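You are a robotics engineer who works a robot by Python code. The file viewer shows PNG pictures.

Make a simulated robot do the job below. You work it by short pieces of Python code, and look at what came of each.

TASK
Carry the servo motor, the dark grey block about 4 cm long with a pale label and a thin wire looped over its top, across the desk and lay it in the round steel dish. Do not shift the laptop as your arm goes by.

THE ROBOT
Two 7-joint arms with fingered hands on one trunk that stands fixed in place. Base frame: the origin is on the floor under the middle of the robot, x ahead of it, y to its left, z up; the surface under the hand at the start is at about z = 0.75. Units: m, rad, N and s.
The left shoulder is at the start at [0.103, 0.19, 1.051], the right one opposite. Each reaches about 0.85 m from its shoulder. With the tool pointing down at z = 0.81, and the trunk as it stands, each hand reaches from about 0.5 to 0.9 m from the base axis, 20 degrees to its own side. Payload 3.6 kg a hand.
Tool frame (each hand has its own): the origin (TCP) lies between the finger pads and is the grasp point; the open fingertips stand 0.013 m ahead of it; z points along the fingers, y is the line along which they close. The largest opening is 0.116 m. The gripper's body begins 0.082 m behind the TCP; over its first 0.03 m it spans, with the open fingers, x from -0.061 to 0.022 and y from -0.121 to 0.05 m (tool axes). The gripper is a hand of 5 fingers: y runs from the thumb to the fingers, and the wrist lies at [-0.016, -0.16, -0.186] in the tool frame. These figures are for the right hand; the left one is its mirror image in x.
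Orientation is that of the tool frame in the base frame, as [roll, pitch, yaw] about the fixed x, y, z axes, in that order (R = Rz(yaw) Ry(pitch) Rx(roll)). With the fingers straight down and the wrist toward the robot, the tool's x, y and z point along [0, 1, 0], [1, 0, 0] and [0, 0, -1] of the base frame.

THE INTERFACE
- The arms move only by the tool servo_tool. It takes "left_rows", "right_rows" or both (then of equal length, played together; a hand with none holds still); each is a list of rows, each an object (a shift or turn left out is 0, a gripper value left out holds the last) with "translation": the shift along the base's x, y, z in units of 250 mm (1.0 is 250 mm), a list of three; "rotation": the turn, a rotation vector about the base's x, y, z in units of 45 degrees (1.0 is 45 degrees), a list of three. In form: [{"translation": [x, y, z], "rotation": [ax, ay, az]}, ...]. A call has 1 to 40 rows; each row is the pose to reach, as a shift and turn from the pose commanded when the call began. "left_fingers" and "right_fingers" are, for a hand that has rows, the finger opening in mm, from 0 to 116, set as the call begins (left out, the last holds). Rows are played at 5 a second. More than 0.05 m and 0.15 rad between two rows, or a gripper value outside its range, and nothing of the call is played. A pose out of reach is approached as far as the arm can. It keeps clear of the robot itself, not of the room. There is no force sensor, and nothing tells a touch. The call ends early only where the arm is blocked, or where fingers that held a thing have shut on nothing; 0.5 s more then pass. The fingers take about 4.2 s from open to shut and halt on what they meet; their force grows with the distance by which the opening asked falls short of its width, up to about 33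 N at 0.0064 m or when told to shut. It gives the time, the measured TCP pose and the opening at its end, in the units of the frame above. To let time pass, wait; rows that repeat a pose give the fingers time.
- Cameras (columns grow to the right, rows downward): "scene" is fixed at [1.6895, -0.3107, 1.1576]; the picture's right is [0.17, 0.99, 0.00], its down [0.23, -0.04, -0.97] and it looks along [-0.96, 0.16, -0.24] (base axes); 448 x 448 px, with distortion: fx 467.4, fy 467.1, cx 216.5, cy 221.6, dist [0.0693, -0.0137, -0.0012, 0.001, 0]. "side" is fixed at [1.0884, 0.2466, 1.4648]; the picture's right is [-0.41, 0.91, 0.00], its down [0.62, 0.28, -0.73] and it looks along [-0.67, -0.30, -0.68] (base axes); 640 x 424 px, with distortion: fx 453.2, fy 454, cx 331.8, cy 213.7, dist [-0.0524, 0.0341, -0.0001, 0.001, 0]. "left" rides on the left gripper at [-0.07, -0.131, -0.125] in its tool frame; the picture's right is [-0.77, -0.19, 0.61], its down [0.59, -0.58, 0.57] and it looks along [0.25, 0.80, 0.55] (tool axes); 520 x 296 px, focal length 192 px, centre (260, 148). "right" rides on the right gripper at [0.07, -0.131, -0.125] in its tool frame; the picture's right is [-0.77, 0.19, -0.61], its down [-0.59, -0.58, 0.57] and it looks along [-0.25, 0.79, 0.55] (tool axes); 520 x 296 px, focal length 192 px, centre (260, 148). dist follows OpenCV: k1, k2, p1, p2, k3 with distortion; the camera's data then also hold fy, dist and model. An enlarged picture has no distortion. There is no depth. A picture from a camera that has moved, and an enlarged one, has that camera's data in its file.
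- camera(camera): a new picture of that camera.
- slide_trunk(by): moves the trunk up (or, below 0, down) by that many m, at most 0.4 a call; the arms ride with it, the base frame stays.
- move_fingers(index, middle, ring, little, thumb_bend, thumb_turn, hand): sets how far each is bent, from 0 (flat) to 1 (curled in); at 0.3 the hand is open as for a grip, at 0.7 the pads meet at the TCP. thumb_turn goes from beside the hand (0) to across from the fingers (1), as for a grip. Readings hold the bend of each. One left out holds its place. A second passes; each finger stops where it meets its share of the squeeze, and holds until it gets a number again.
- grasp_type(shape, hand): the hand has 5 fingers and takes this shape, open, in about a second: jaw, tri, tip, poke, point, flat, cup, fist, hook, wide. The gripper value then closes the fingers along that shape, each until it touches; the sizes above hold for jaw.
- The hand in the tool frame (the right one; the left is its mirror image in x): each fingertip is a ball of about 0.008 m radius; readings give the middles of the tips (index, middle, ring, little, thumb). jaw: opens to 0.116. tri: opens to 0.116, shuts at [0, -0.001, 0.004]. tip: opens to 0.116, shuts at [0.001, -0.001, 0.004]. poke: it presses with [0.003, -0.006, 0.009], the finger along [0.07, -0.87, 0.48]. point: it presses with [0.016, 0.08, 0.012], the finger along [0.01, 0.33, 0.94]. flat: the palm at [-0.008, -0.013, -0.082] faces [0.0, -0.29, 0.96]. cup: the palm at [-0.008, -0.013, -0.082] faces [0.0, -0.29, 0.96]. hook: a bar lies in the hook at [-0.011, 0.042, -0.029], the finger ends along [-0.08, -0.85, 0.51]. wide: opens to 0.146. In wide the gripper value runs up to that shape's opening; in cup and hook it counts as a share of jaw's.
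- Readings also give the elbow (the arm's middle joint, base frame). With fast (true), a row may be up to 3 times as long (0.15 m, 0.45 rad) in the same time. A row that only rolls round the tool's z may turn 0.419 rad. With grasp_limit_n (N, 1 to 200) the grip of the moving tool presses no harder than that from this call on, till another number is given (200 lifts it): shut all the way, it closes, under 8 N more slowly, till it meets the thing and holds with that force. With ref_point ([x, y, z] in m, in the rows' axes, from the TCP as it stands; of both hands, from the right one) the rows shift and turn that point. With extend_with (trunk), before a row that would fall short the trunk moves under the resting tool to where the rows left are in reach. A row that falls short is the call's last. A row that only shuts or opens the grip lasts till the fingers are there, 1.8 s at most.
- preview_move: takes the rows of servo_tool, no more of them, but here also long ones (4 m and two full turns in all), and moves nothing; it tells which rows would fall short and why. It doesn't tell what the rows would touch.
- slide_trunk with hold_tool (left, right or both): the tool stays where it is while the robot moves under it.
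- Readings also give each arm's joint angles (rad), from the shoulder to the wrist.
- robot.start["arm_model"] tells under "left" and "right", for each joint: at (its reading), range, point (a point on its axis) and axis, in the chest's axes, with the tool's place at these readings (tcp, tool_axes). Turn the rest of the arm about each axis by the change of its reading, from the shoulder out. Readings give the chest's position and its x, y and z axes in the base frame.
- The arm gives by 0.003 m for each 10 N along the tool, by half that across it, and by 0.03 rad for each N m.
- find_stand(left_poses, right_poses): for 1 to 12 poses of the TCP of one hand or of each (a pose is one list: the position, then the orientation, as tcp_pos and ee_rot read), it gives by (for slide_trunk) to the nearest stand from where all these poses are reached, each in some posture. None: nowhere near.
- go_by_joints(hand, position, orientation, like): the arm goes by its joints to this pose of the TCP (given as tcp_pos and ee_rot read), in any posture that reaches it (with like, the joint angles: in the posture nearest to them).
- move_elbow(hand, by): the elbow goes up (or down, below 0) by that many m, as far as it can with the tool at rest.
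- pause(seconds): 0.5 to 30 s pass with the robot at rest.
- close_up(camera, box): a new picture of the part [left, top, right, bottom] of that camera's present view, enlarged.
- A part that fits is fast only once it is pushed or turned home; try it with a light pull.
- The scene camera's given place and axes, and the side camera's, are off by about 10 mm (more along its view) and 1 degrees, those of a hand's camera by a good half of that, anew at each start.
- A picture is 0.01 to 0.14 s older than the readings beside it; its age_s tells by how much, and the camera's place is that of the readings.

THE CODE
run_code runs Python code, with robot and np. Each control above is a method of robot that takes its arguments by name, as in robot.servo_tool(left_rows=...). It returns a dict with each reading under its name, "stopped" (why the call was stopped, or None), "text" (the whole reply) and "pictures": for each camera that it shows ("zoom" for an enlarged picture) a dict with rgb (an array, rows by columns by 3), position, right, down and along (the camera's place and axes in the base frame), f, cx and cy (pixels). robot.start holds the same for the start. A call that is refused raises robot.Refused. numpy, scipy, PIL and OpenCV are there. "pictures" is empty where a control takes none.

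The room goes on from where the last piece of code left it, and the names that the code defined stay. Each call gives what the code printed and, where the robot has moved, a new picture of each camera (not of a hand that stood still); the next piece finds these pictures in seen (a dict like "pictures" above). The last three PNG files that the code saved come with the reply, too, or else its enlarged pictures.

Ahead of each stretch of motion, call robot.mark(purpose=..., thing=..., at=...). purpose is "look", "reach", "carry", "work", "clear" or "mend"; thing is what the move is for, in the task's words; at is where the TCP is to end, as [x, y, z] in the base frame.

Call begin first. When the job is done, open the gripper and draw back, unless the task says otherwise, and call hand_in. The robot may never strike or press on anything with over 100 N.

Request:
begin()

```text
The code runs in /workdir/runs/start0.
clock: 0.0
left_tcp_pos: [0.5781, 0.156, 0.915]
left_ee_rot: [3.14, -0.003, 1.571]
left_gripper_width: 0.1159
left_shape: jaw
left_bend: [0.3, 0.3, 0.3, 0.3, 0.3, 0.98]
left_fingertips: [[-0.0097, 0.0658, 0.0059], [0.0092, 0.0655, 0.0052], [0.0285, 0.0661, 0.001], [0.0442, 0.0658, -0.0207], [-0.0001, -0.0672, 0.0047]]
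left_joint angles: [0.909, 0.489, -0.045, 2.222, 0.354, -2.004, 0.497]
left_elbow: [0.3241, 0.297, 0.8562]
right_tcp_pos: [0.445, -0.3327, 0.9974]
right_ee_rot: [3.141, 0.0, 1.571]
right_gripper_width: 0.1162
right_shape: jaw
right_bend: [0.3, 0.3, 0.3, 0.3, 0.3, 0.98]
right_fingertips: [[0.0092, 0.0657, 0.0044], [-0.0099, 0.066, 0.0051], [-0.0284, 0.0659, 0.0004], [-0.0442, 0.0659, -0.02], [0.0, -0.0671, 0.004]]
right_joint angles: [-0.136, 1.491, 0.955, 2.335, 1.412, -1.4, 0.686]
right_elbow: [0.0868, -0.5085, 1.0431]
trunk travel left (down, up): [-0.244, 0.519]
chest position: [0.0657, -0.0002, 1.0514]
chest axes: [[0.9754, -0.0002, -0.2203], [0.0002, 1.0, 0.0002], [0.2203, -0.0002, 0.9754]]
at 0 s; pictures: scene, right, left, side
```

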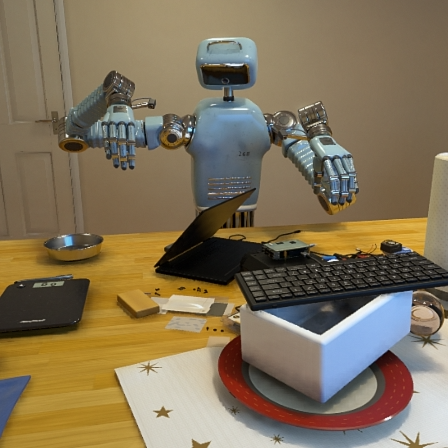

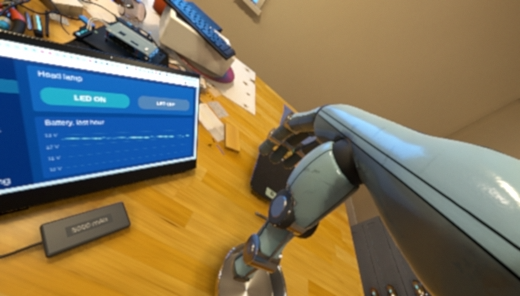

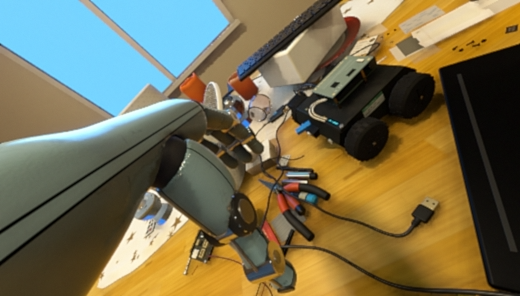

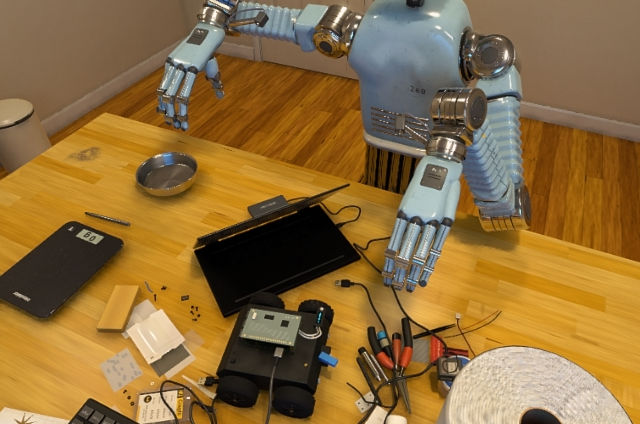

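```python
from PIL import Image
def zoom(cam, box, name):
    r=robot.close_up(camera=cam, box=box)
    p=r['pictures']['zoom']
    Image.fromarray(p['rgb']).save(name)
    print(name,{k:v for k,v in p.items() if k!='rgb'},p['rgb'].shape)
    return p
z1=zoom('scene',[330,200,448,300],'z1.png')
z2=zoom('side',[380,280,540,424],'z2.png')
z3=zoom('left',[130,170,330,296],'z3.png')
print(robot.start['arm_model'])
print(robot.start.keys())
```

```text
z1.png {'position': array([ 1.6895, -0.3107,  1.1576]), 'right': array([0.1669, 0.986 , 0.    ]), 'down': array([ 0.235 , -0.0398, -0.9712]), 'along': array([-0.9576,  0.1621, -0.2384]), 'f': 1824.6, 'cx': -440.4, 'cy': 113.5, 'age_s': 0.097} (448, 448, 3)
z2.png {'position': array([1.0884, 0.2466, 1.4648]), 'right': array([-0.4144,  0.9101,  0.    ]), 'down': array([ 0.6172,  0.281 , -0.7349]), 'along': array([-0.6689, -0.3045, -0.6782]), 'f': 1301.8, 'cx': -52.9, 'cy': -190.4, 'age_s': 0.121} (422, 640, 3)
z3.png {'position': array([0.4478, 0.0856, 1.0408]), 'right': array([-0.1875, -0.7669, -0.6137]), 'down': array([-0.5768,  0.5918, -0.5631]), 'along': array([ 0.795 ,  0.2484, -0.5533]), 'f': 451.2, 'cx': 330.5, 'cy': -51.7, 'age_s': 0.122} (296, 520, 3)
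{'left': {'at': [0.90862, 0.48782, -0.04555, 2.22198, 0.3543, -2.00346, 0.49724], 'range': [[-1.15192, 2.96706], [-0.40143, 2.56563], [-2.56563, 2.56563], [0.03491, 2.51327], [-2.86234, 2.86234], [-2.00713, 2.00713], [-3.00197, 3.00197]], 'point': [[0.0196, 0.1248, 0.0], [0.0355, 0.1905, 0.0074], [0.108, 0.2239, -0.0414], [0.2954, 0.2938, -0.1339], [0.3265, 0.2573, -0.05], [0.3312, 0.1723, 0.1263], [0.3792, 0.1723, 0.0995]], 'axis': [[0.0001, -0.9554, -0.2953], [0.6146, -0.2329, 0.7537], [-0.775, -0.3568, 0.5217], [0.1192, -0.8931, -0.4337], [-0.0239, 0.4341, -0.9006], [-0.2326, -0.8785, -0.4173], [-0.8726, -0.0009, 0.4884]], 'slides': [False, False, False, False, False, False, False], 'tcp': [0.5285, 0.1563, -0.02], 'tool_axes': [[-0.0004, 1.0, 0.0012], [0.9753, 0.0002, 0.2209], [0.2209, 0.0013, -0.9753]]}, 'right': {'at': [-0.13631, 1.49034, 0.95539, 2.3356, 1.41267, -1.3994, 0.68574], 'range': [[-1.15192, 2.96706], [-0.40143, 2.56563], [-2.56563, 2.56563], [0.03491, 2.51327], [-2.86234, 2.86234], [-2.00713, 2.00713], [-3.00197, 3.00197]], 'point': [[0.0196, -0.1244, 0.0001], [0.0169, -0.1924, 0.0003], [0.0122, -0.2856, -0.0069], [0.0208, -0.5057, -0.0024], [0.0815, -0.471, 0.0644], [0.1837, -0.3488, 0.1783], [0.2316, -0.3488, 0.1514]], 'axis': [[-0.0001, -0.9553, 0.2957], [-0.9908, 0.0402, 0.1295], [-0.0505, -0.9958, -0.077], [-0.7363, -0.0149, 0.6765], [0.5218, 0.6239, 0.5817], [0.3094, -0.7739, 0.5525], [0.8723, -0.0003, -0.489]], 'slides': [False, False, False, False, False, False, False], 'tcp': [0.3809, -0.3326, 0.0318], 'tool_axes': [[0.0002, 1.0, -0.0002], [0.9754, -0.0002, 0.2203], [0.2203, -0.0002, -0.9754]]}}
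dict_keys(['stopped', 'text', 'clock', 'left_tcp_pos', 'left_ee_rot', 'left_gripper_width', 'left_shape', 'left_bend', 'left_fingertips', 'left_joint angles', 'left_elbow', 'right_tcp_pos', 'right_ee_rot', 'right_gripper_width', 'right_shape', 'right_bend', 'right_fingertips', 'right_joint angles', 'right_elbow', 'trunk travel left (down, up)', 'chest position', 'chest axes', 'pictures', 'arm_model'])
at 0 s; pictures: z1.png, z2.png, z3.png
```

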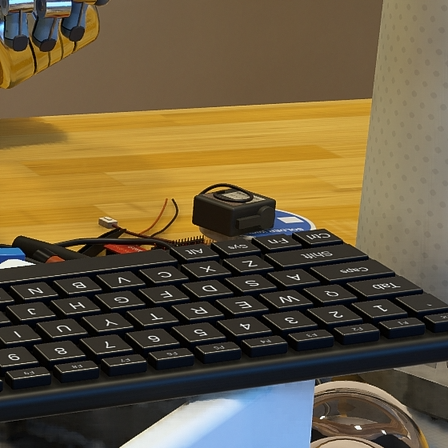

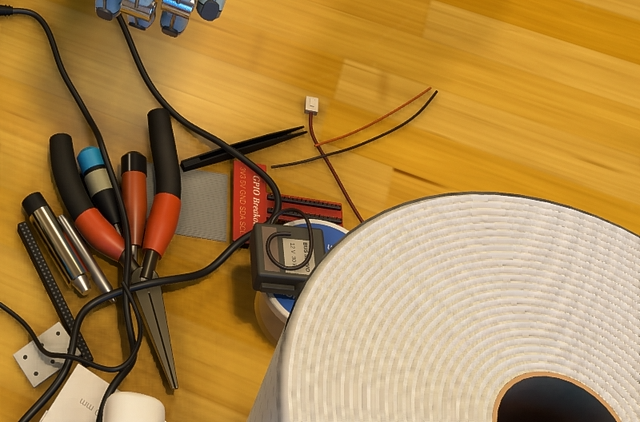

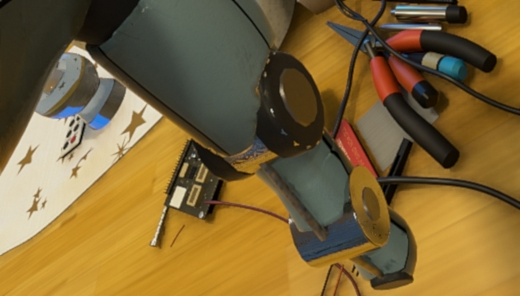

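```python
z1=zoom('scene',[370,225,420,275],'z1.png')
z2=zoom('side',[420,340,500,410],'z2.png')
z3=zoom('side',[110,130,390,330],'z3.png')
for k,p in robot.start['pictures'].items(): print(k,{a:b for a,b in p.items() if a!='rgb'})
```

```text
z1.png {'position': array([ 1.6895, -0.3107,  1.1576]), 'right': array([0.1669, 0.986 , 0.    ]), 'down': array([ 0.235 , -0.0398, -0.9712]), 'along': array([-0.9576,  0.1621, -0.2384]), 'f': 4220.2, 'cx': -1369.5, 'cy': -31.1, 'age_s': 0.097} (448, 448, 3)
z2.png {'position': array([1.0884, 0.2466, 1.4648]), 'right': array([-0.4144,  0.9101,  0.    ]), 'down': array([ 0.6172,  0.281 , -0.7349]), 'along': array([-0.6689, -0.3045, -0.6782]), 'f': 2663.6, 'cx': -440.9, 'cy': -744.9, 'age_s': 0.121} (422, 640, 3)
z3.png {'position': array([1.0884, 0.2466, 1.4648]), 'right': array([-0.4144,  0.9101,  0.    ]), 'down': array([ 0.6172,  0.281 , -0.7349]), 'along': array([-0.6689, -0.3045, -0.6782]), 'f': 945.7, 'cx': 493.8, 'cy': 176.5, 'age_s': 0.121} (422, 640, 3)
scene {'position': array([ 1.6895, -0.3107,  1.1576]), 'right': array([0.1669, 0.986 , 0.    ]), 'down': array([ 0.235 , -0.0398, -0.9712]), 'along': array([-0.9576,  0.1621, -0.2384]), 'f': 467.4, 'cx': 216.5, 'cy': 221.6, 'fy': 467.1, 'dist': array([ 0.0693, -0.0137, -0.0012,  0.001 ,  0.    ]), 'model': 'radial', 'age_s': 0.097}
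right {'position': array([ 0.3129, -0.2627,  1.1244]), 'right': array([ 0.188 , -0.7697,  0.6101]), 'down': array([-0.5769, -0.5893, -0.5656]), 'along': array([ 0.7948, -0.2457, -0.5548]), 'f': 192.0, 'cx': 260.0, 'cy': 148.0, 'age_s': 0.112}
left {'position': array([0.4478, 0.0856, 1.0408]), 'right': array([-0.1875, -0.7669, -0.6137]), 'down': array([-0.5768,  0.5918, -0.5631]), 'along': array([ 0.795 ,  0.2484, -0.5533]), 'f': 192.0, 'cx': 260.0, 'cy': 148.0, 'age_s': 0.122}
side {'position': array([1.0884, 0.2466, 1.4648]), 'right': array([-0.4144,  0.9101,  0.    ]), 'down': array([ 0.6172,  0.281 , -0.7349]), 'along': array([-0.6689, -0.3045, -0.6782]), 'f': 453.2, 'cx': 331.8, 'cy': 213.7, 'fy': 454.0, 'dist': array([-0.0524,  0.0341, -0.0001,  0.001 ,  0.    ]), 'model': 'radial', 'age_s': 0.121}
at 0 s; pictures: z1.png, z2.png, z3.png
```

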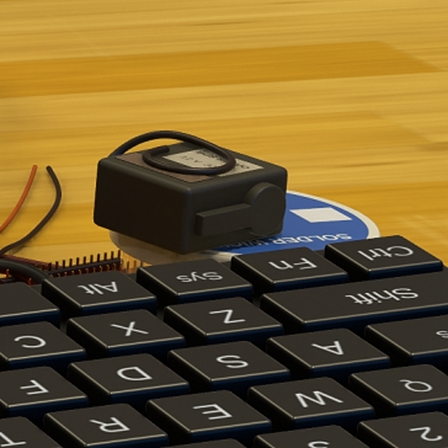

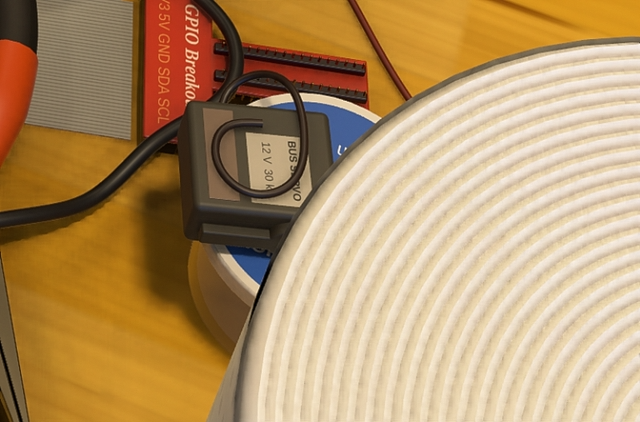

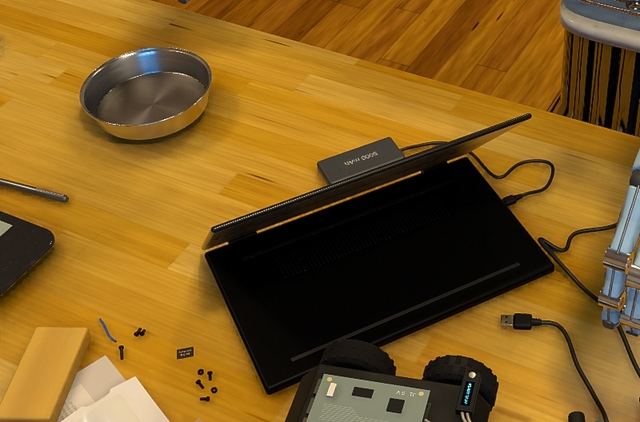

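```python
import cv2
from scipy.spatial.transform import Rotation as Rot
def ray(p,u,v):
    if 'dist' in p:
        K=np.array([[p['f'],0,p['cx']],[0,p.get('fy',p['f']),p['cy']],[0,0,1]])
        x,y=cv2.undistortPoints(np.array([[[u,v]]],float),K,np.array(p['dist']))[0,0]
    else:
        x=(u-p['cx'])/p['f']; y=(v-p['cy'])/p['f']
    d=np.array(p['along'])+x*np.array(p['right'])+y*np.array(p['down'])
    return np.array(p['position']),d/np.linalg.norm(d)
def proj(p,X):
    X=np.atleast_2d(X)-p['position']
    c=np.stack([X@p['right'],X@p['down'],X@p['along']],1)
    K=np.array([[p['f'],0,p['cx']],[0,p.get('fy',p['f']),p['cy']],[0,0,1]])
    return cv2.projectPoints(c,np.zeros(3),np.zeros(3),K,np.array(p.get('dist',np.zeros(5))))[0][:,0]
def onz(p,u,v,z):
    o,d=ray(p,u,v); return o+d*(z-o[2])/d[2]
def tri(*rs):
    A=0;b=0
    for o,d in rs:
        M=np.eye(3)-np.outer(d,d);A=A+M;b=b+M@o
    X=np.linalg.solve(A,b)
    return X,[round(float(np.linalg.norm(np.cross(X-o,d))),4) for o,d in rs]
np.set_printoptions(precision=4,suppress=True)
sA,sB,sC=z1,z2,z3
# top corners of the servo
print('near-left top', tri(ray(sA,190,191),ray(sB,190,201)))
print('far-left top', tri(ray(sA,98,160),ray(sB,183,102)))
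print('loop end', tri(ray(sA,168,149),ray(sB,262,123)))
print('near-left bottom', tri(ray(sA,186,256),ray(sB,187,238)))
d1=zoom('scene',[30,215,120,285],'z1.png')
d2=zoom('side',[125,140,215,205],'z2.png')
d3=zoom('scene',[140,170,330,310],'z3.png')
```

```text
near-left top (array([0.7287, 0.2561, 0.8443]), [0.0031, 0.0031])
far-left top (array([0.7022, 0.2465, 0.8448]), [0.0016, 0.0016])
loop end (array([0.7011, 0.2664, 0.8466]), [0.0019, 0.0019])
near-left bottom (array([0.7278, 0.2578, 0.8262]), [0.0025, 0.0025])
z1.png {'position': array([ 1.6895, -0.3107,  1.1576]), 'right': array([0.1669, 0.986 , 0.    ]), 'down': array([ 0.235 , -0.0398, -0.9712]), 'along': array([-0.9576,  0.1621, -0.2384]), 'f': 2365.4, 'cx': 934.8, 'cy': 80.4, 'age_s': 0.097} (448, 448, 3)
z2.png {'position': array([1.0884, 0.2466, 1.4648]), 'right': array([-0.4144,  0.9101,  0.    ]), 'down': array([ 0.6172,  0.281 , -0.7349]), 'along': array([-0.6689, -0.3045, -0.6782]), 'f': 2911.7, 'cx': 1369.1, 'cy': 478.1, 'age_s': 0.121} (422, 640, 3)
z3.png {'position': array([ 1.6895, -0.3107,  1.1576]), 'right': array([0.1669, 0.986 , 0.    ]), 'down': array([ 0.235 , -0.0398, -0.9712]), 'along': array([-0.9576,  0.1621, -0.2384]), 'f': 1105.6, 'cx': 180.7, 'cy': 180.5, 'age_s': 0.097} (448, 448, 3)
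at 0 s; pictures: z1.png, z2.png, z3.png
```

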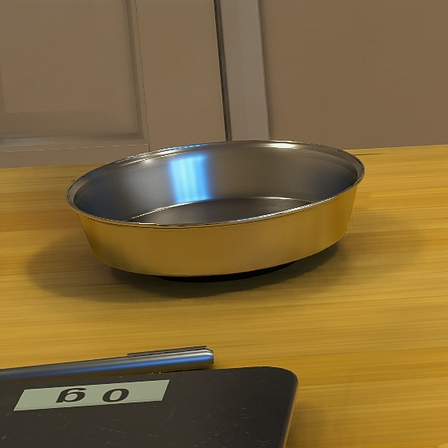

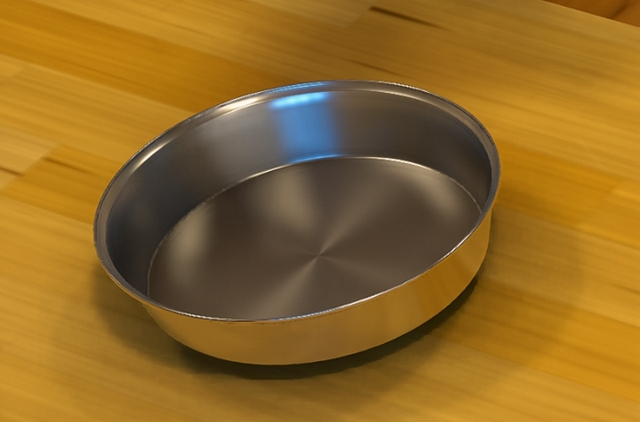

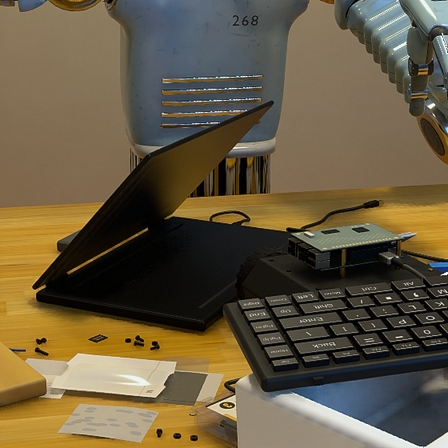

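```python
print('lap top near robot', tri(ray(d3,272,102),ray(sC,531,116)))
print('lap top far', tri(ray(d3,148,156),ray(sC,212,229)))
print('lap base far-left', tri(ray(d3,204,329),ray(sC,268,393)))
print('lap base hinge far', tri(ray(d3,36,294),ray(sC,204,254)))
print('sd card', tri(ray(d3,98,338),ray(sC,185,353)))
print('dish', tri(ray(d1,215,183),ray(d2,297,200)))
h1=zoom('scene',[90,110,160,180],'z1.png')
h2=zoom('scene',[300,150,370,220],'z2.png')
h3=zoom('side',[140,60,240,140],'z3.png')
```

```text
lap top near robot (array([0.4811, 0.0033, 0.9407]), [0.0053, 0.0053])
lap top far (array([ 0.708 , -0.1719,  0.9344]), [0.0044, 0.0044])
lap base far-left (array([ 0.739 , -0.1267,  0.7766]), [0.0013, 0.0013])
lap base hinge far (array([ 0.6308, -0.2765,  0.7805]), [0.0031, 0.0031])
sd card (array([ 0.7302, -0.2243,  0.7699]), [0.0024, 0.0024])
dish (array([ 0.4636, -0.4794,  0.809 ]), [0.0049, 0.0049])
z1.png {'position': array([ 1.6895, -0.3107,  1.1576]), 'right': array([0.1669, 0.986 , 0.    ]), 'down': array([ 0.235 , -0.0398, -0.9712]), 'along': array([-0.9576,  0.1621, -0.2384]), 'f': 3003.1, 'cx': 808.9, 'cy': 713.7, 'age_s': 0.097} (448, 448, 3)
z2.png {'position': array([ 1.6895, -0.3107,  1.1576]), 'right': array([0.1669, 0.986 , 0.    ]), 'down': array([ 0.235 , -0.0398, -0.9712]), 'along': array([-0.9576,  0.1621, -0.2384]), 'f': 3003.1, 'cx': -532.4, 'cy': 457.9, 'age_s': 0.097} (448, 448, 3)
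z3.png {'position': array([1.0884, 0.2466, 1.4648]), 'right': array([-0.4144,  0.9101,  0.    ]), 'down': array([ 0.6172,  0.281 , -0.7349]), 'along': array([-0.6689, -0.3045, -0.6782]), 'f': 2342.1, 'cx': 1060.9, 'cy': 803.8, 'age_s': 0.121} (422, 640, 3)
at 0 s; pictures: z1.png, z2.png, z3.png
```

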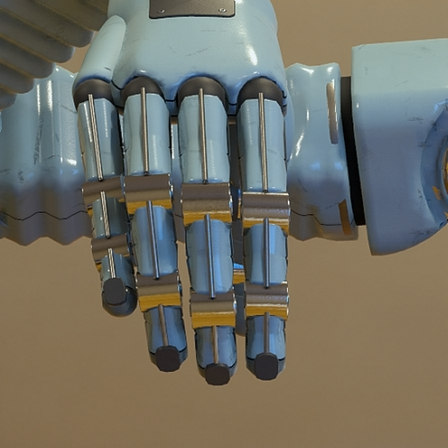

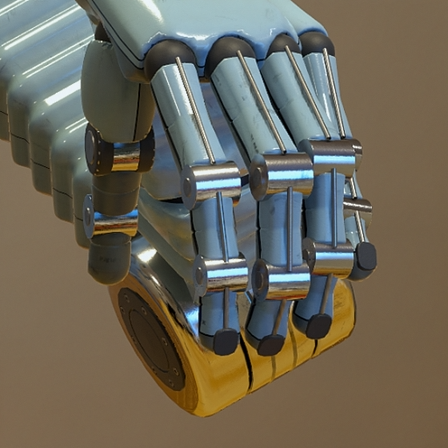

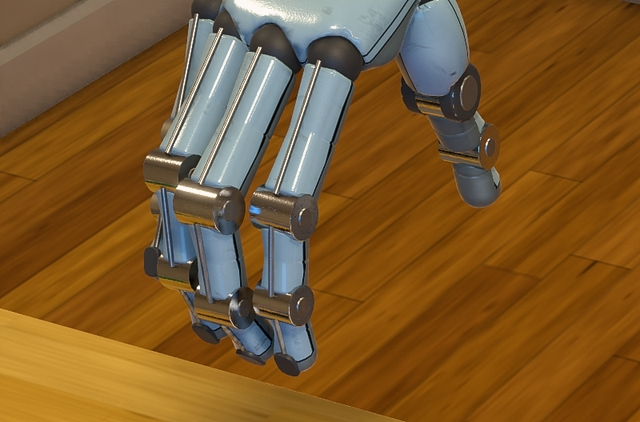

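```python
h4=zoom('side',[360,220,460,300],'z1.png')
t1=zoom('side',[80,260,260,410],'z2.png')
t2=zoom('scene',[110,260,240,360],'z3.png')
S=robot.start
def Rt(S,h): return Rot.from_euler('xyz',S[h+'_ee_rot']).as_matrix()
def tips(S,h): return np.array(S[h+'_tcp_pos'])+np.array(S[h+'_fingertips'])@Rt(S,h).T
print(proj(h1,tips(S,'right')));print(proj(h2,tips(S,'left')));print(proj(h3,tips(S,'right')));print(proj(h4,tips(S,'left')))
```

```text
z1.png {'position': array([1.0884, 0.2466, 1.4648]), 'right': array([-0.4144,  0.9101,  0.    ]), 'down': array([ 0.6172,  0.281 , -0.7349]), 'along': array([-0.6689, -0.3045, -0.6782]), 'f': 2384.2, 'cx': -93.3, 'cy': -33.2, 'age_s': 0.121} (422, 640, 3)
z2.png {'position': array([1.0884, 0.2466, 1.4648]), 'right': array([-0.4144,  0.9101,  0.    ]), 'down': array([ 0.6172,  0.281 , -0.7349]), 'along': array([-0.6689, -0.3045, -0.6782]), 'f': 1247.7, 'cx': 772.7, 'cy': -127.7, 'age_s': 0.121} (422, 640, 3)
z3.png {'position': array([ 1.6895, -0.3107,  1.1576]), 'right': array([0.1669, 0.986 , 0.    ]), 'down': array([ 0.235 , -0.0398, -0.9712]), 'along': array([-0.9576,  0.1621, -0.2384]), 'f': 1615.2, 'cx': 366.9, 'cy': -80.5, 'age_s': 0.097} (448, 448, 3)
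[[269.6984 413.1594]
 [219.6964 416.2304]
 [170.3317 405.2151]
 [125.5787 353.1839]
 [249.4429 369.9506]]
[[198.4766 397.9909]
 [245.4855 394.0451]
 [294.8176 381.5707]
 [337.08   323.7756]
 [ 93.6896 326.5351]]
[[317.1526 351.1883]
 [275.9805 341.9667]
 [233.9285 320.3048]
 [187.1683 263.5887]
 [499.5889 189.3434]]
[[221.1575 324.8122]
 [283.0137 343.5032]
 [347.8678 357.6824]
 [411.6815 326.9621]
 [379.7979  44.256 ]]
at 0 s; pictures: z1.png, z2.png, z3.png
```

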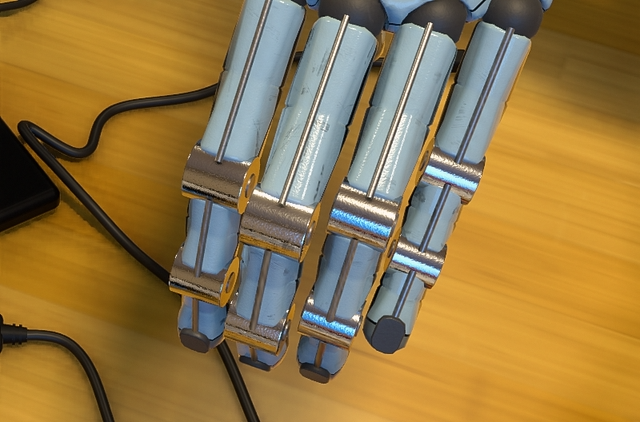

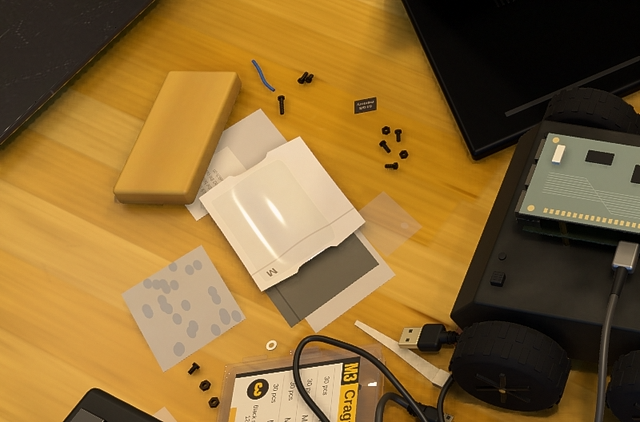

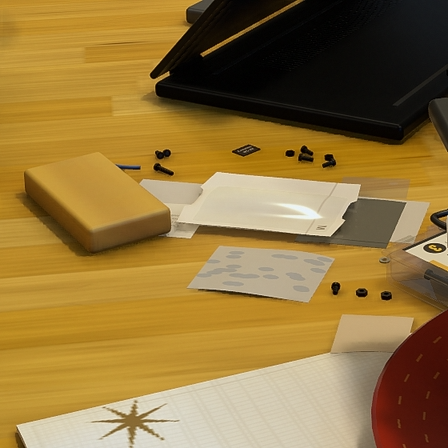

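```python
l1=zoom('left',[330,0,520,110],'z1.png')
l2=zoom('left',[230,120,460,260],'z2.png')
r1=zoom('right',[20,150,300,296],'z3.png')
```

```text
z1.png {'position': array([0.4478, 0.0856, 1.0408]), 'right': array([-0.1875, -0.7669, -0.6137]), 'down': array([-0.5768,  0.5918, -0.5631]), 'along': array([ 0.795 ,  0.2484, -0.5533]), 'f': 516.8, 'cx': -179.6, 'cy': 398.3, 'age_s': 0.122} (296, 520, 3)
z2.png {'position': array([0.4478, 0.0856, 1.0408]), 'right': array([-0.1875, -0.7669, -0.6137]), 'down': array([-0.5768,  0.5918, -0.5631]), 'along': array([ 0.795 ,  0.2484, -0.5533]), 'f': 406.0, 'cx': 80.3, 'cy': 59.2, 'age_s': 0.122} (296, 520, 3)
z3.png {'position': array([ 0.3129, -0.2627,  1.1244]), 'right': array([ 0.188 , -0.7697,  0.6101]), 'down': array([-0.5769, -0.5893, -0.5656]), 'along': array([ 0.7948, -0.2457, -0.5548]), 'f': 356.7, 'cx': 445.7, 'cy': 21.1, 'age_s': 0.112} (296, 520, 3)
at 0 s; pictures: z1.png, z2.png, z3.png
```

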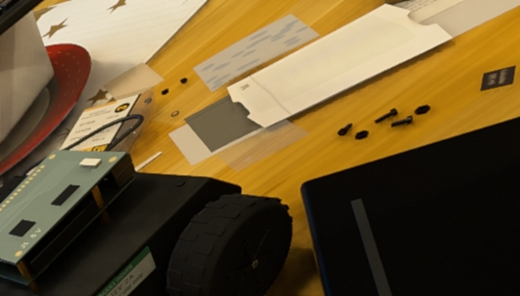

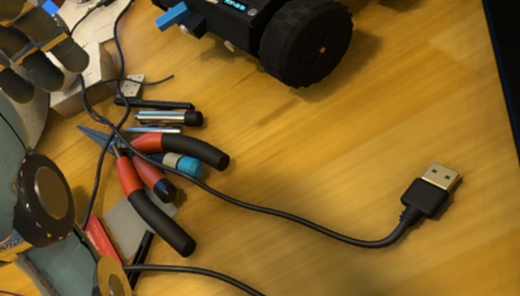

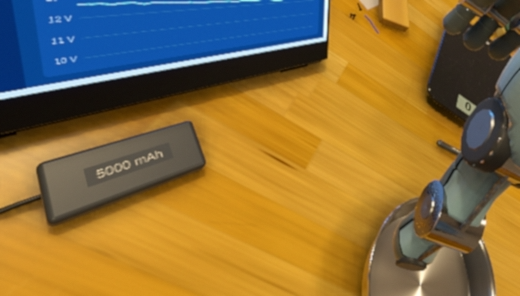

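```python
from scipy.optimize import least_squares
def mk(p,f,cx,cy):
    q={k:p[k] for k in('position','right','down','along')}; q.update(f=f,cx=cx,cy=cy); return q
sD=mk(sB,1301.8,-52.9,-190.4); sE=mk(sA,1824.6,-440.4,113.5)
TL=tips(S,'left');TR=tips(S,'right')
known=[('scene',h1,(266,357),TR[0]),('scene',h1,(216,362),TR[1]),('scene',h1,(167,351),TR[2]),('scene',h1,(119,297),TR[3]),
('scene',h2,(219,334),TL[0]),('scene',h2,(266,333),TL[1]),('scene',h2,(313,320),TL[2]),('scene',h2,(358,260),TL[3]),('scene',h2,(109,264),TL[4]),
('side',h3,(296,353),TR[0]),('side',h3,(254,343),TR[1]),('side',h3,(479,187),TR[4]),
('side',h4,(200,325),TL[0]),('side',h4,(262,345),TL[1]),('side',h4,(324,358),TL[2]),('side',h4,(388,328),TL[3])]
pts={
'sd':([('scene',t2,(246,150)),('side',t1,(365,105)),('left',l1,(498,78))],0.001),
'nut1':([('scene',t2,(386,295)),('side',t1,(214,402)),('left',l1,(148,100))],None),
'washer':([('scene',t2,(385,259)),('side',t1,(271,345)),('left',l1,(174,113))],0.001),
'sheet1':([('scene',t2,(188,287)),('side',t1,(122,295)),('left',l1,(292,14))],0.0005),
'sheet2':([('scene',t2,(309,302)),('side',t1,(165,371)),('left',l1,(193,67))],0.0005),
'sheet3':([('scene',t2,(335,257)),('side',t1,(245,317)),('left',l1,(212,91))],0.0005),
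'nutA':([('scene',t2,(290,153)),('side',t1,(386,130)),('left',l1,(422,109))],0.002),
'nutB':([('scene',t2,(329,157)),('side',t1,(404,154)),('left',l1,(362,134))],0.002),
'lapcorner':([('scene',t2,(401,130)),('side',t1,(474,154)),('left',l1,(304,184))],None),
'usb':([('side',sC,(501,320)),('left',l2,(447,168))],None),
'pliertip':([('side',sD,(176,388)),('left',l2,(78,127))],None),
'pbank':([('side',sC,(360,160)),('right',r1,(130,164))],None),
'dishc':([('side',d2,(321,255)),('right',r1,(421,291))],None),
'laptopA':([('scene',d3,(272,102)),('side',sC,(531,116))],None),
'laptopB':([('scene',d3,(148,156)),('side',sC,(212,229)),('right',S['pictures']['right'],(199,73))],None),
'srv_nl':([('scene',sA,(190,191)),('side',sB,(190,201))],None),
'srv_fl':([('scene',sA,(98,160)),('side',sB,(183,102))],None),
'loopend':([('scene',sA,(168,149)),('side',sB,(262,123))],None),
'srv_nlb':([('scene',sA,(186,256)),('side',sB,(187,238))],None),
'jst':([('scene',sE,(108,220)),('side',sD,(312,103))],0.004),
}
del pts['nut1']
cams=['scene','side','left','right']
def corr(p,c):
    q=dict(p); R=Rot.from_rotvec(c[3:]).as_matrix()
    q['position']=np.array(p['position'])+c[:3]
    for k in('right','down','along'): q[k]=R@np.array(p[k])
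    return q
names=list(pts)
X0=np.concatenate([tri(*[ray(p,*uv) for c,p,uv in pts[n][0]])[0] for n in names])
def res(x):
    C={c:x[6*i:6*i+6] for i,c in enumerate(cams)}; z0=x[24]; P=x[25:].reshape(-1,3)
    r=[]
    for c in cams:
        s=1 if c in('scene','side') else .55
        r+=list(C[c][:3]/(.01*s))+list(C[c][3:]/(.0175*s))
    r.append((z0-.75)/.01)
    for c,p,uv,X in known: r+=list((proj(corr(p,C[c]),X)[0]-uv)/p['f']/.0012)
    for n,X in zip(names,P):
        for c,p,uv in pts[n][0]: r+=list((proj(corr(p,C[c]),X)[0]-uv)/p['f']/(.001 if c in('scene','side') else .003))
        if pts[n][1] is not None: r.append((X[2]-z0-pts[n][1])/.001)
    return np.array(r)
sol=least_squares(res,np.concatenate([np.zeros(24),[.75],X0]),loss='soft_l1')
x=sol.x;C={c:x[6*i:6*i+6] for i,c in enumerate(cams)}
print(C,x[24],np.sqrt(np.mean(sol.fun**2)),np.abs(sol.fun).max())
P=dict(zip(names,x[25:].reshape(-1,3)))
for n in P: print(n,P[n])
```

```text
{'scene': array([-0.0166, -0.0016, -0.0088, -0.0099, -0.0125, -0.0026]), 'side': array([ 0.    , -0.0012,  0.0065,  0.0078, -0.0027, -0.0081]), 'left': array([ 0.0126,  0.0022, -0.0052,  0.0009, -0.0007,  0.0048]), 'right': array([ 0.0044, -0.0014, -0.0045,  0.0061, -0.0036, -0.008 ])} 0.7492288507732735 0.41193519902685694 2.2923616549702714
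sd [ 0.7188 -0.2289  0.75  ]
washer [ 0.8859 -0.1699  0.7505]
sheet1 [ 0.8972 -0.277   0.7496]
sheet2 [ 0.9241 -0.2168  0.7498]
sheet3 [ 0.8782 -0.1963  0.7502]
nutA [ 0.7307 -0.2021  0.751 ]
nutB [ 0.7416 -0.1791  0.751 ]
lapcorner [ 0.7266 -0.131   0.7595]
usb [0.5661 0.0248 0.7547]
pliertip [0.7598 0.2398 0.7601]
pbank [ 0.4276 -0.2085  0.7599]
dishc [ 0.439  -0.4884  0.756 ]
laptopA [0.4522 0.0032 0.9141]
laptopB [ 0.6946 -0.1764  0.9155]
srv_nl [0.7075 0.2615 0.8135]
srv_fl [0.68   0.2524 0.8136]
loopend [0.6782 0.2733 0.8149]
srv_nlb [0.7073 0.2636 0.7951]
jst [0.542  0.2673 0.7533]
at 0 s; pictures: none, as the robot has not moved
```

```python
cS=lambda p:corr(p,C['scene']); cD=lambda p:corr(p,C['side'])
def big(p,box,name,k=4):
    im=Image.fromarray(p['rgb']).crop(box); im=im.resize((im.width*k,im.height*k),Image.BICUBIC)
    a=(np.array(im)/255.)**0.55
    Image.fromarray((a*255).astype('uint8')).save(name)
big(sA,(70,110,390,290),'z1.png',3)
big(sB,(150,50,400,350),'z2.png',3)
w=zoom('side',[380,290,640,424],'z3.png')
```

```text
z3.png {'position': array([1.0884, 0.2466, 1.4648]), 'right': array([-0.4144,  0.9101,  0.    ]), 'down': array([ 0.6172,  0.281 , -0.7349]), 'along': array([-0.6689, -0.3045, -0.6782]), 'f': 1092.6, 'cx': -116.6, 'cy': -119.1, 'age_s': 0.121} (422, 640, 3)
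at 0 s; pictures: z1.png, z2.png, z3.png
```

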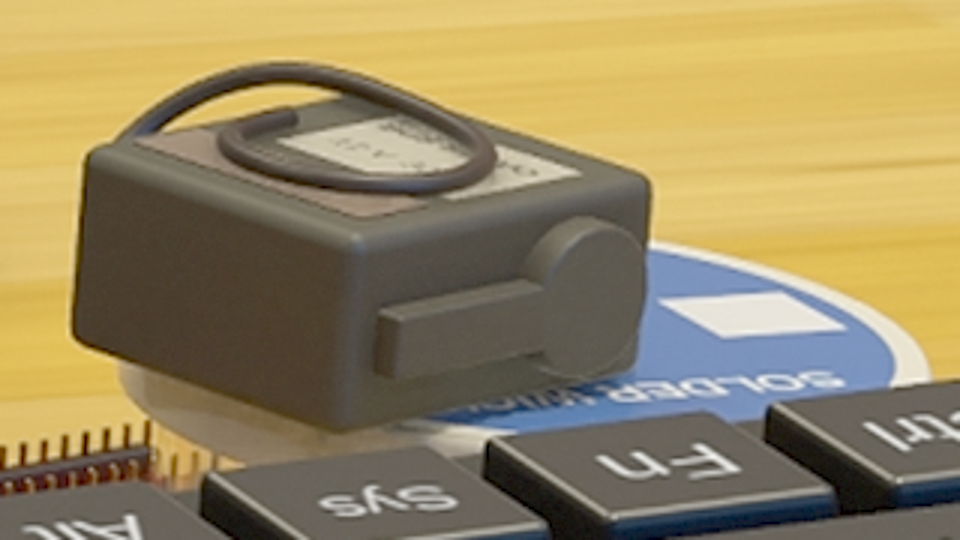

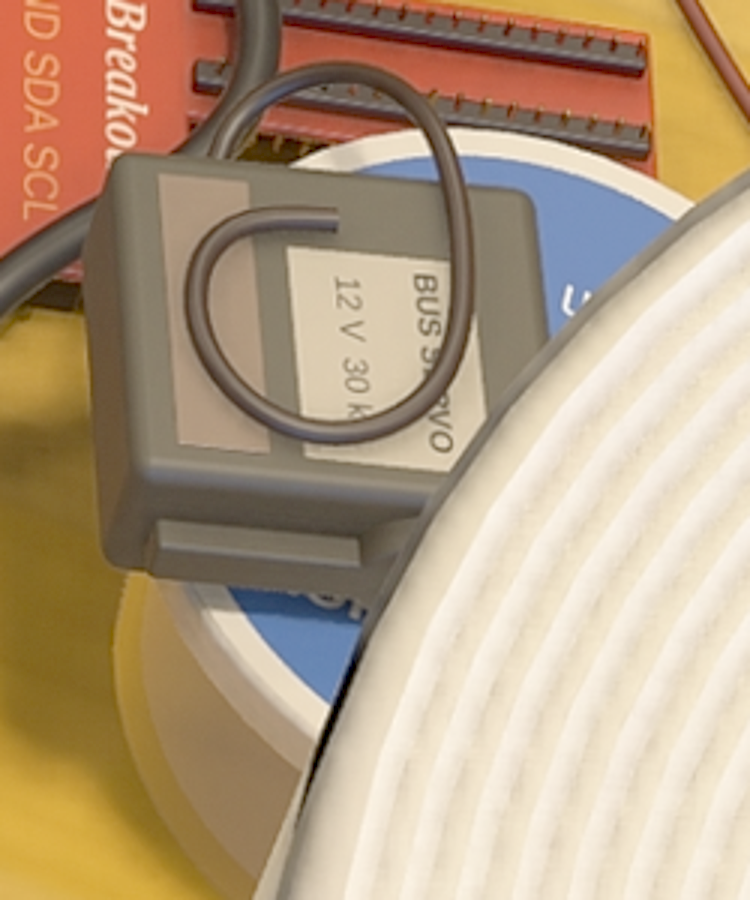

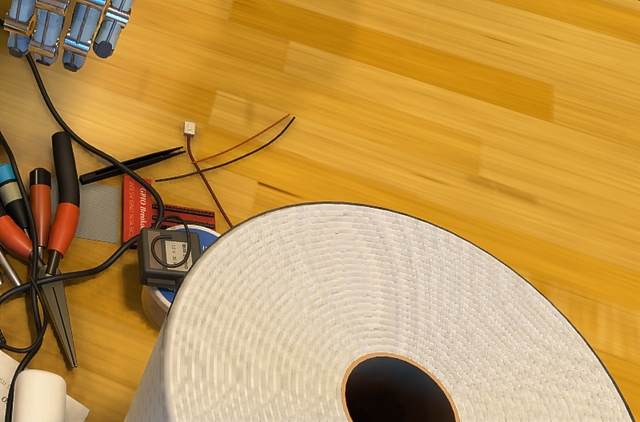

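```python
A=lambda u,v:(70+u/3,110+v/3); B=lambda u,v:(150+u/3,50+v/3)
zt=0.8145
print('label corner',tri(ray(cS(sA),*A(277,142)),ray(cD(sB),*B(287,248))))
print('pink corner',tri(ray(cS(sA),*A(363,218)),ray(cD(sB),*B(180,443))))
print('pink corner2',tri(ray(cS(sA),*A(133,141)),ray(cD(sB),*B(158,175))))
for n,uv in dict(fl=(108,150),fr=(534,190),nl=(132,478)).items(): print(n,onz(cD(sB),*B(*uv),zt))
for n,uv in dict(fl=(82,152),nr=(655,175),nl=(355,242),fr=(355,94)).items(): print(n,onz(cS(sA),*A(*uv),zt))
def circ(Q):
    Q=np.array(Q)[:,:2]; a=np.c_[2*Q,np.ones(len(Q))]; s=np.linalg.lstsq(a,(Q**2).sum(1),rcond=None)[0]
    return s[:2],np.sqrt(s[2]+s[0]**2+s[1]**2)
print('spool',circ([onz(cD(sB),*B(*uv),0.793) for uv in [(270,162),(350,135),(450,128),(580,150),(690,203),(160,590),(215,680),(300,765)]]))
print('spool scene',[onz(cS(sA),*A(*uv),0.793) for uv in [(930,365),(120,380),(660,243)]])
for z in (0.95,1.0,1.03): print('towel',z,circ([onz(cD(w),*uv,z) for uv in [(163,370),(175,300),(232,232),(330,203),(450,232),(560,315),(636,418)]]))
tw=zoom('scene',[380,140,448,330],'z1.png')
for z in (0.775,0.78,0.785):
  print('dish',z,circ([onz(cD(d2),*uv,z) for uv in [(94,235),(130,158),(230,101),(345,80),(450,103),(500,170),(470,235),(380,295),(250,322),(150,305)]]),
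   circ([onz(cS(d1),*uv,z) for uv in [(66,197),(130,157),(250,139),(330,147),(365,170),(320,203),(180,227),(100,219)]]))
print('floor',circ([onz(cD(d2),*uv,0.756) for uv in [(148,280),(170,230),(240,181),(350,156),(430,169),(480,210)]]))
lz=zoom('left',[130,50,330,200],'z2.png')
```

```text
label corner (array([0.6819, 0.2699, 0.8138]), [0.0002, 0.0002])
pink corner (array([0.7041, 0.2656, 0.8138]), [0.0002, 0.0002])
pink corner2 (array([0.6796, 0.2575, 0.8139]), [0.0003, 0.0003])
fl [0.6796 0.253  0.8145]
fr [0.6678 0.2889 0.8145]
nl [0.7096 0.2627 0.8145]
fl [0.6832 0.2503 0.8145]
nr [0.6991 0.2959 0.8145]
nl [0.7119 0.2602 0.8145]
fr [0.6717 0.2829 0.8145]
spool (array([0.6837, 0.295 ]), np.float64(0.03545122186838879))
spool scene [array([0.6931, 0.3281, 0.793 ]), array([0.6833, 0.2558, 0.793 ]), array([0.6557, 0.3241, 0.793 ])]
towel 0.95 (array([0.8071, 0.384 ]), np.float64(0.10746556054274621))
towel 1.0 (array([0.8341, 0.3707]), np.float64(0.09715804120531753))
towel 1.03 (array([0.8503, 0.3627]), np.float64(0.09097352960286519))
z1.png {'position': array([ 1.6895, -0.3107,  1.1576]), 'right': array([0.1669, 0.986 , 0.    ]), 'down': array([ 0.235 , -0.0398, -0.9712]), 'along': array([-0.9576,  0.1621, -0.2384]), 'f': 1113.8, 'cx': -97.5, 'cy': 192.1, 'age_s': 0.097} (448, 448, 3)
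dish 0.775 (array([ 0.4301, -0.5001]), np.float64(0.07652306334935893)) (array([ 0.3927, -0.4907]), np.float64(0.07917804823061657))
dish 0.78 (array([ 0.4348, -0.4947]), np.float64(0.0759735631164004)) (array([ 0.4098, -0.4883]), np.float64(0.07811900388579747))
dish 0.785 (array([ 0.4395, -0.4894]), np.float64(0.07542406288344343)) (array([ 0.4269, -0.4859]), np.float64(0.07705995954098056))
floor (array([ 0.439 , -0.4894]), np.float64(0.06349857635338153))
z2.png {'position': array([0.4478, 0.0856, 1.0408]), 'right': array([-0.1875, -0.7669, -0.6137]), 'down': array([-0.5768,  0.5918, -0.5631]), 'along': array([ 0.795 ,  0.2484, -0.5533]), 'f': 379.0, 'cx': 319.2, 'cy': 193.4, 'age_s': 0.122} (296, 520, 3)
at 0 s; pictures: z1.png, z2.png
```

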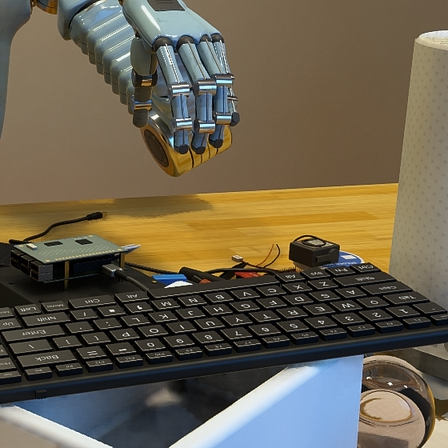

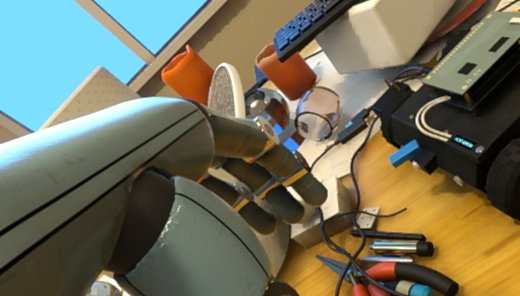

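```python
o,d=ray(cS(tw),416,40)
for t in (1.0,1.03,1.06,1.1): print(o+d*t)
def Rtool(head,tilt=0,roll=0):
    # head: direction of tool y in the plane (deg); tilt>0: fingers lean forward
    R0=np.array([[0,1,0],[1,0,0],[0,0,-1.]]).T
    return Rot.from_euler('z',head,degrees=True).as_matrix()@Rot.from_euler('y',-tilt,degrees=True).as_matrix()@Rot.from_euler('x',roll,degrees=True).as_matrix()@R0
def pose(p,R): return [float(a) for a in list(p)+list(Rot.from_matrix(R).as_euler('xyz'))]
G=np.array([0.690,0.275,0.806]); D=np.array([0.439,-0.489,0.772])
def fs(**k):
    try: return robot.find_stand(**k)['text']
    except Exception as e: return repr(e)
for tilt in (0,10,20):
    print('R grasp',tilt,fs(right_poses=[pose(G,Rtool(18,tilt))]))
    print('L grasp',tilt,fs(left_poses=[pose(G,Rtool(18,tilt))]))
    for h in (-50,-70,-90):
        print('L dish',h,tilt,fs(left_poses=[pose(D,Rtool(h,tilt))]))
    for h in (0,-30):
        print('R dish',h,tilt,fs(right_poses=[pose(D,Rtool(h,tilt))]))
print('R grasp long',fs(right_poses=[pose(G,Rtool(108,0))]))
print('L grasp long',fs(left_poses=[pose(G,Rtool(-72,0))]))
```

```text
[0.8531 0.2495 1.0377]
[0.8285 0.2664 1.0343]
[0.8039 0.2832 1.031 ]
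[0.7711 0.3057 1.0266]
R grasp 0 by: None
L grasp 0 by: 0.0
L dish -50 0 by: None
L dish -70 0 by: None
L dish -90 0 by: None
R dish 0 0 by: 0.0
R dish -30 0 by: 0.0
R grasp 10 by: -0.2
L grasp 10 by: 0.0
L dish -50 10 by: None
L dish -70 10 by: None
L dish -90 10 by: None
R dish 0 10 by: 0.0
R dish -30 10 by: 0.0
R grasp 20 by: -0.2
L grasp 20 by: 0.0
L dish -50 20 by: None
L dish -70 20 by: 0.0
L dish -90 20 by: None
R dish 0 20 by: 0.0
R dish -30 20 by: 0.0
R grasp long by: None
L grasp long by: -0.2
at 0 s; pictures: scene, side
```

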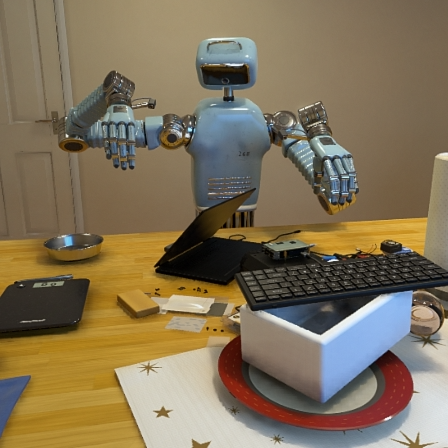

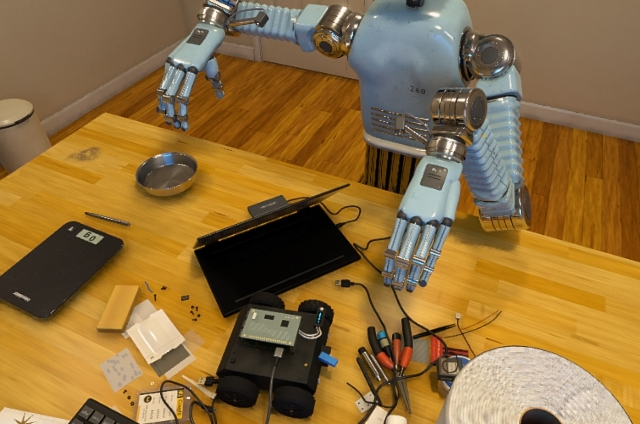

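```python
for tilt in (12,15,18,22,26,30):
    print(tilt,[(h,fs(left_poses=[pose(D,Rtool(h,tilt))])) for h in (-50,-58,-64,-70,-78)])
def toolray(p,uv,S,h):
    o,d=ray(p,*uv); R=Rt(S,h); o=R.T@(o-np.array(S[h+'_tcp_pos'])); d=R.T@d
    if h=='right': o=o*[-1,1,1]; d=d*[-1,1,1]
    return o,d
for n,a,b in [('thumb tip',(109,264),(479,187)),('IP',(112,217),(469,147)),('MCP',(119,151),(440,96)),('idx tip',(219,334),(296,353)),('idx DIP',(221,275),(284,303)),('idx PIP',(212,182),(284,213)),('idx MCP',(170,62),(335,62))]:
    print(n,tri(toolray(cS(h2),a,S,'left'),toolray(cD(h3),b,S,'right')))
def rows_to(p0,R0,poses):
    return [dict(translation=[float(a) for a in (np.array(p)-p0)/.25],rotation=[float(a) for a in Rot.from_matrix(R@R0.T).as_rotvec()/(np.pi/4)]) for p,R in poses]
p0=np.array(S['left_tcp_pos']);R0=Rt(S,'left')
r=robot.preview_move(left_rows=rows_to(p0,R0,[(G+[0,0,.08],Rtool(18,8)),(G,Rtool(18,8)),(G+[0,0,.08],Rtool(18,8)),([.62,.15,1.0],Rtool(0,10)),([.6,-.1,1.05],Rtool(-30,15))]))
print(r)
```

```text
12 [(-50, 'by: None'), (-58, 'by: None'), (-64, 'by: None'), (-70, 'by: None'), (-78, 'by: None')]
15 [(-50, 'by: None'), (-58, 'by: None'), (-64, 'by: None'), (-70, 'by: None'), (-78, 'by: None')]
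18 [(-50, 'by: None'), (-58, 'by: None'), (-64, 'by: None'), (-70, 'by: None'), (-78, 'by: None')]
22 [(-50, 'by: None'), (-58, 'by: None'), (-64, 'by: None'), (-70, 'by: 0.0'), (-78, 'by: None')]
26 [(-50, 'by: None'), (-58, 'by: None'), (-64, 'by: None'), (-70, 'by: 0.0'), (-78, 'by: None')]
30 [(-50, 'by: None'), (-58, 'by: None'), (-64, 'by: -0.1'), (-70, 'by: 0.0'), (-78, 'by: None')]
thumb tip (array([ 0.0001, -0.0683,  0.004 ]), [0.0002, 0.0002])
IP (array([-0.0012, -0.0647, -0.0163]), [0.0001, 0.0001])
MCP (array([-0.0059, -0.0475, -0.0467]), [0.0005, 0.0005])
idx tip (array([-0.0095,  0.0658,  0.0048]), [0.0003, 0.0003])
idx DIP (array([-0.0105,  0.0669, -0.0176]), [0.0001, 0.0001])
idx PIP (array([-0.0124,  0.0582, -0.0507]), [0.0002, 0.0002])
idx MCP (array([-0.013 ,  0.0157, -0.09  ]), [0.0001, 0.0001])
{'stopped': None, 'text': 'every row is in reach\nleft fingertips at the last pose, as now bent (base frame): [[0.651, -0.14, 1.063], [0.661, -0.124, 1.062], [0.669, -0.107, 1.067], [0.672, -0.091, 1.087], [0.544, -0.068, 1.029]]', 'every row is in reach': '', 'left fingertips at the last pose, as now bent (base frame)': [[0.651, -0.14, 1.063], [0.661, -0.124, 1.062], [0.669, -0.107, 1.067], [0.672, -0.091, 1.087], [0.544, -0.068, 1.029]], 'pictures': {}}
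at 0 s; pictures: scene, side
```

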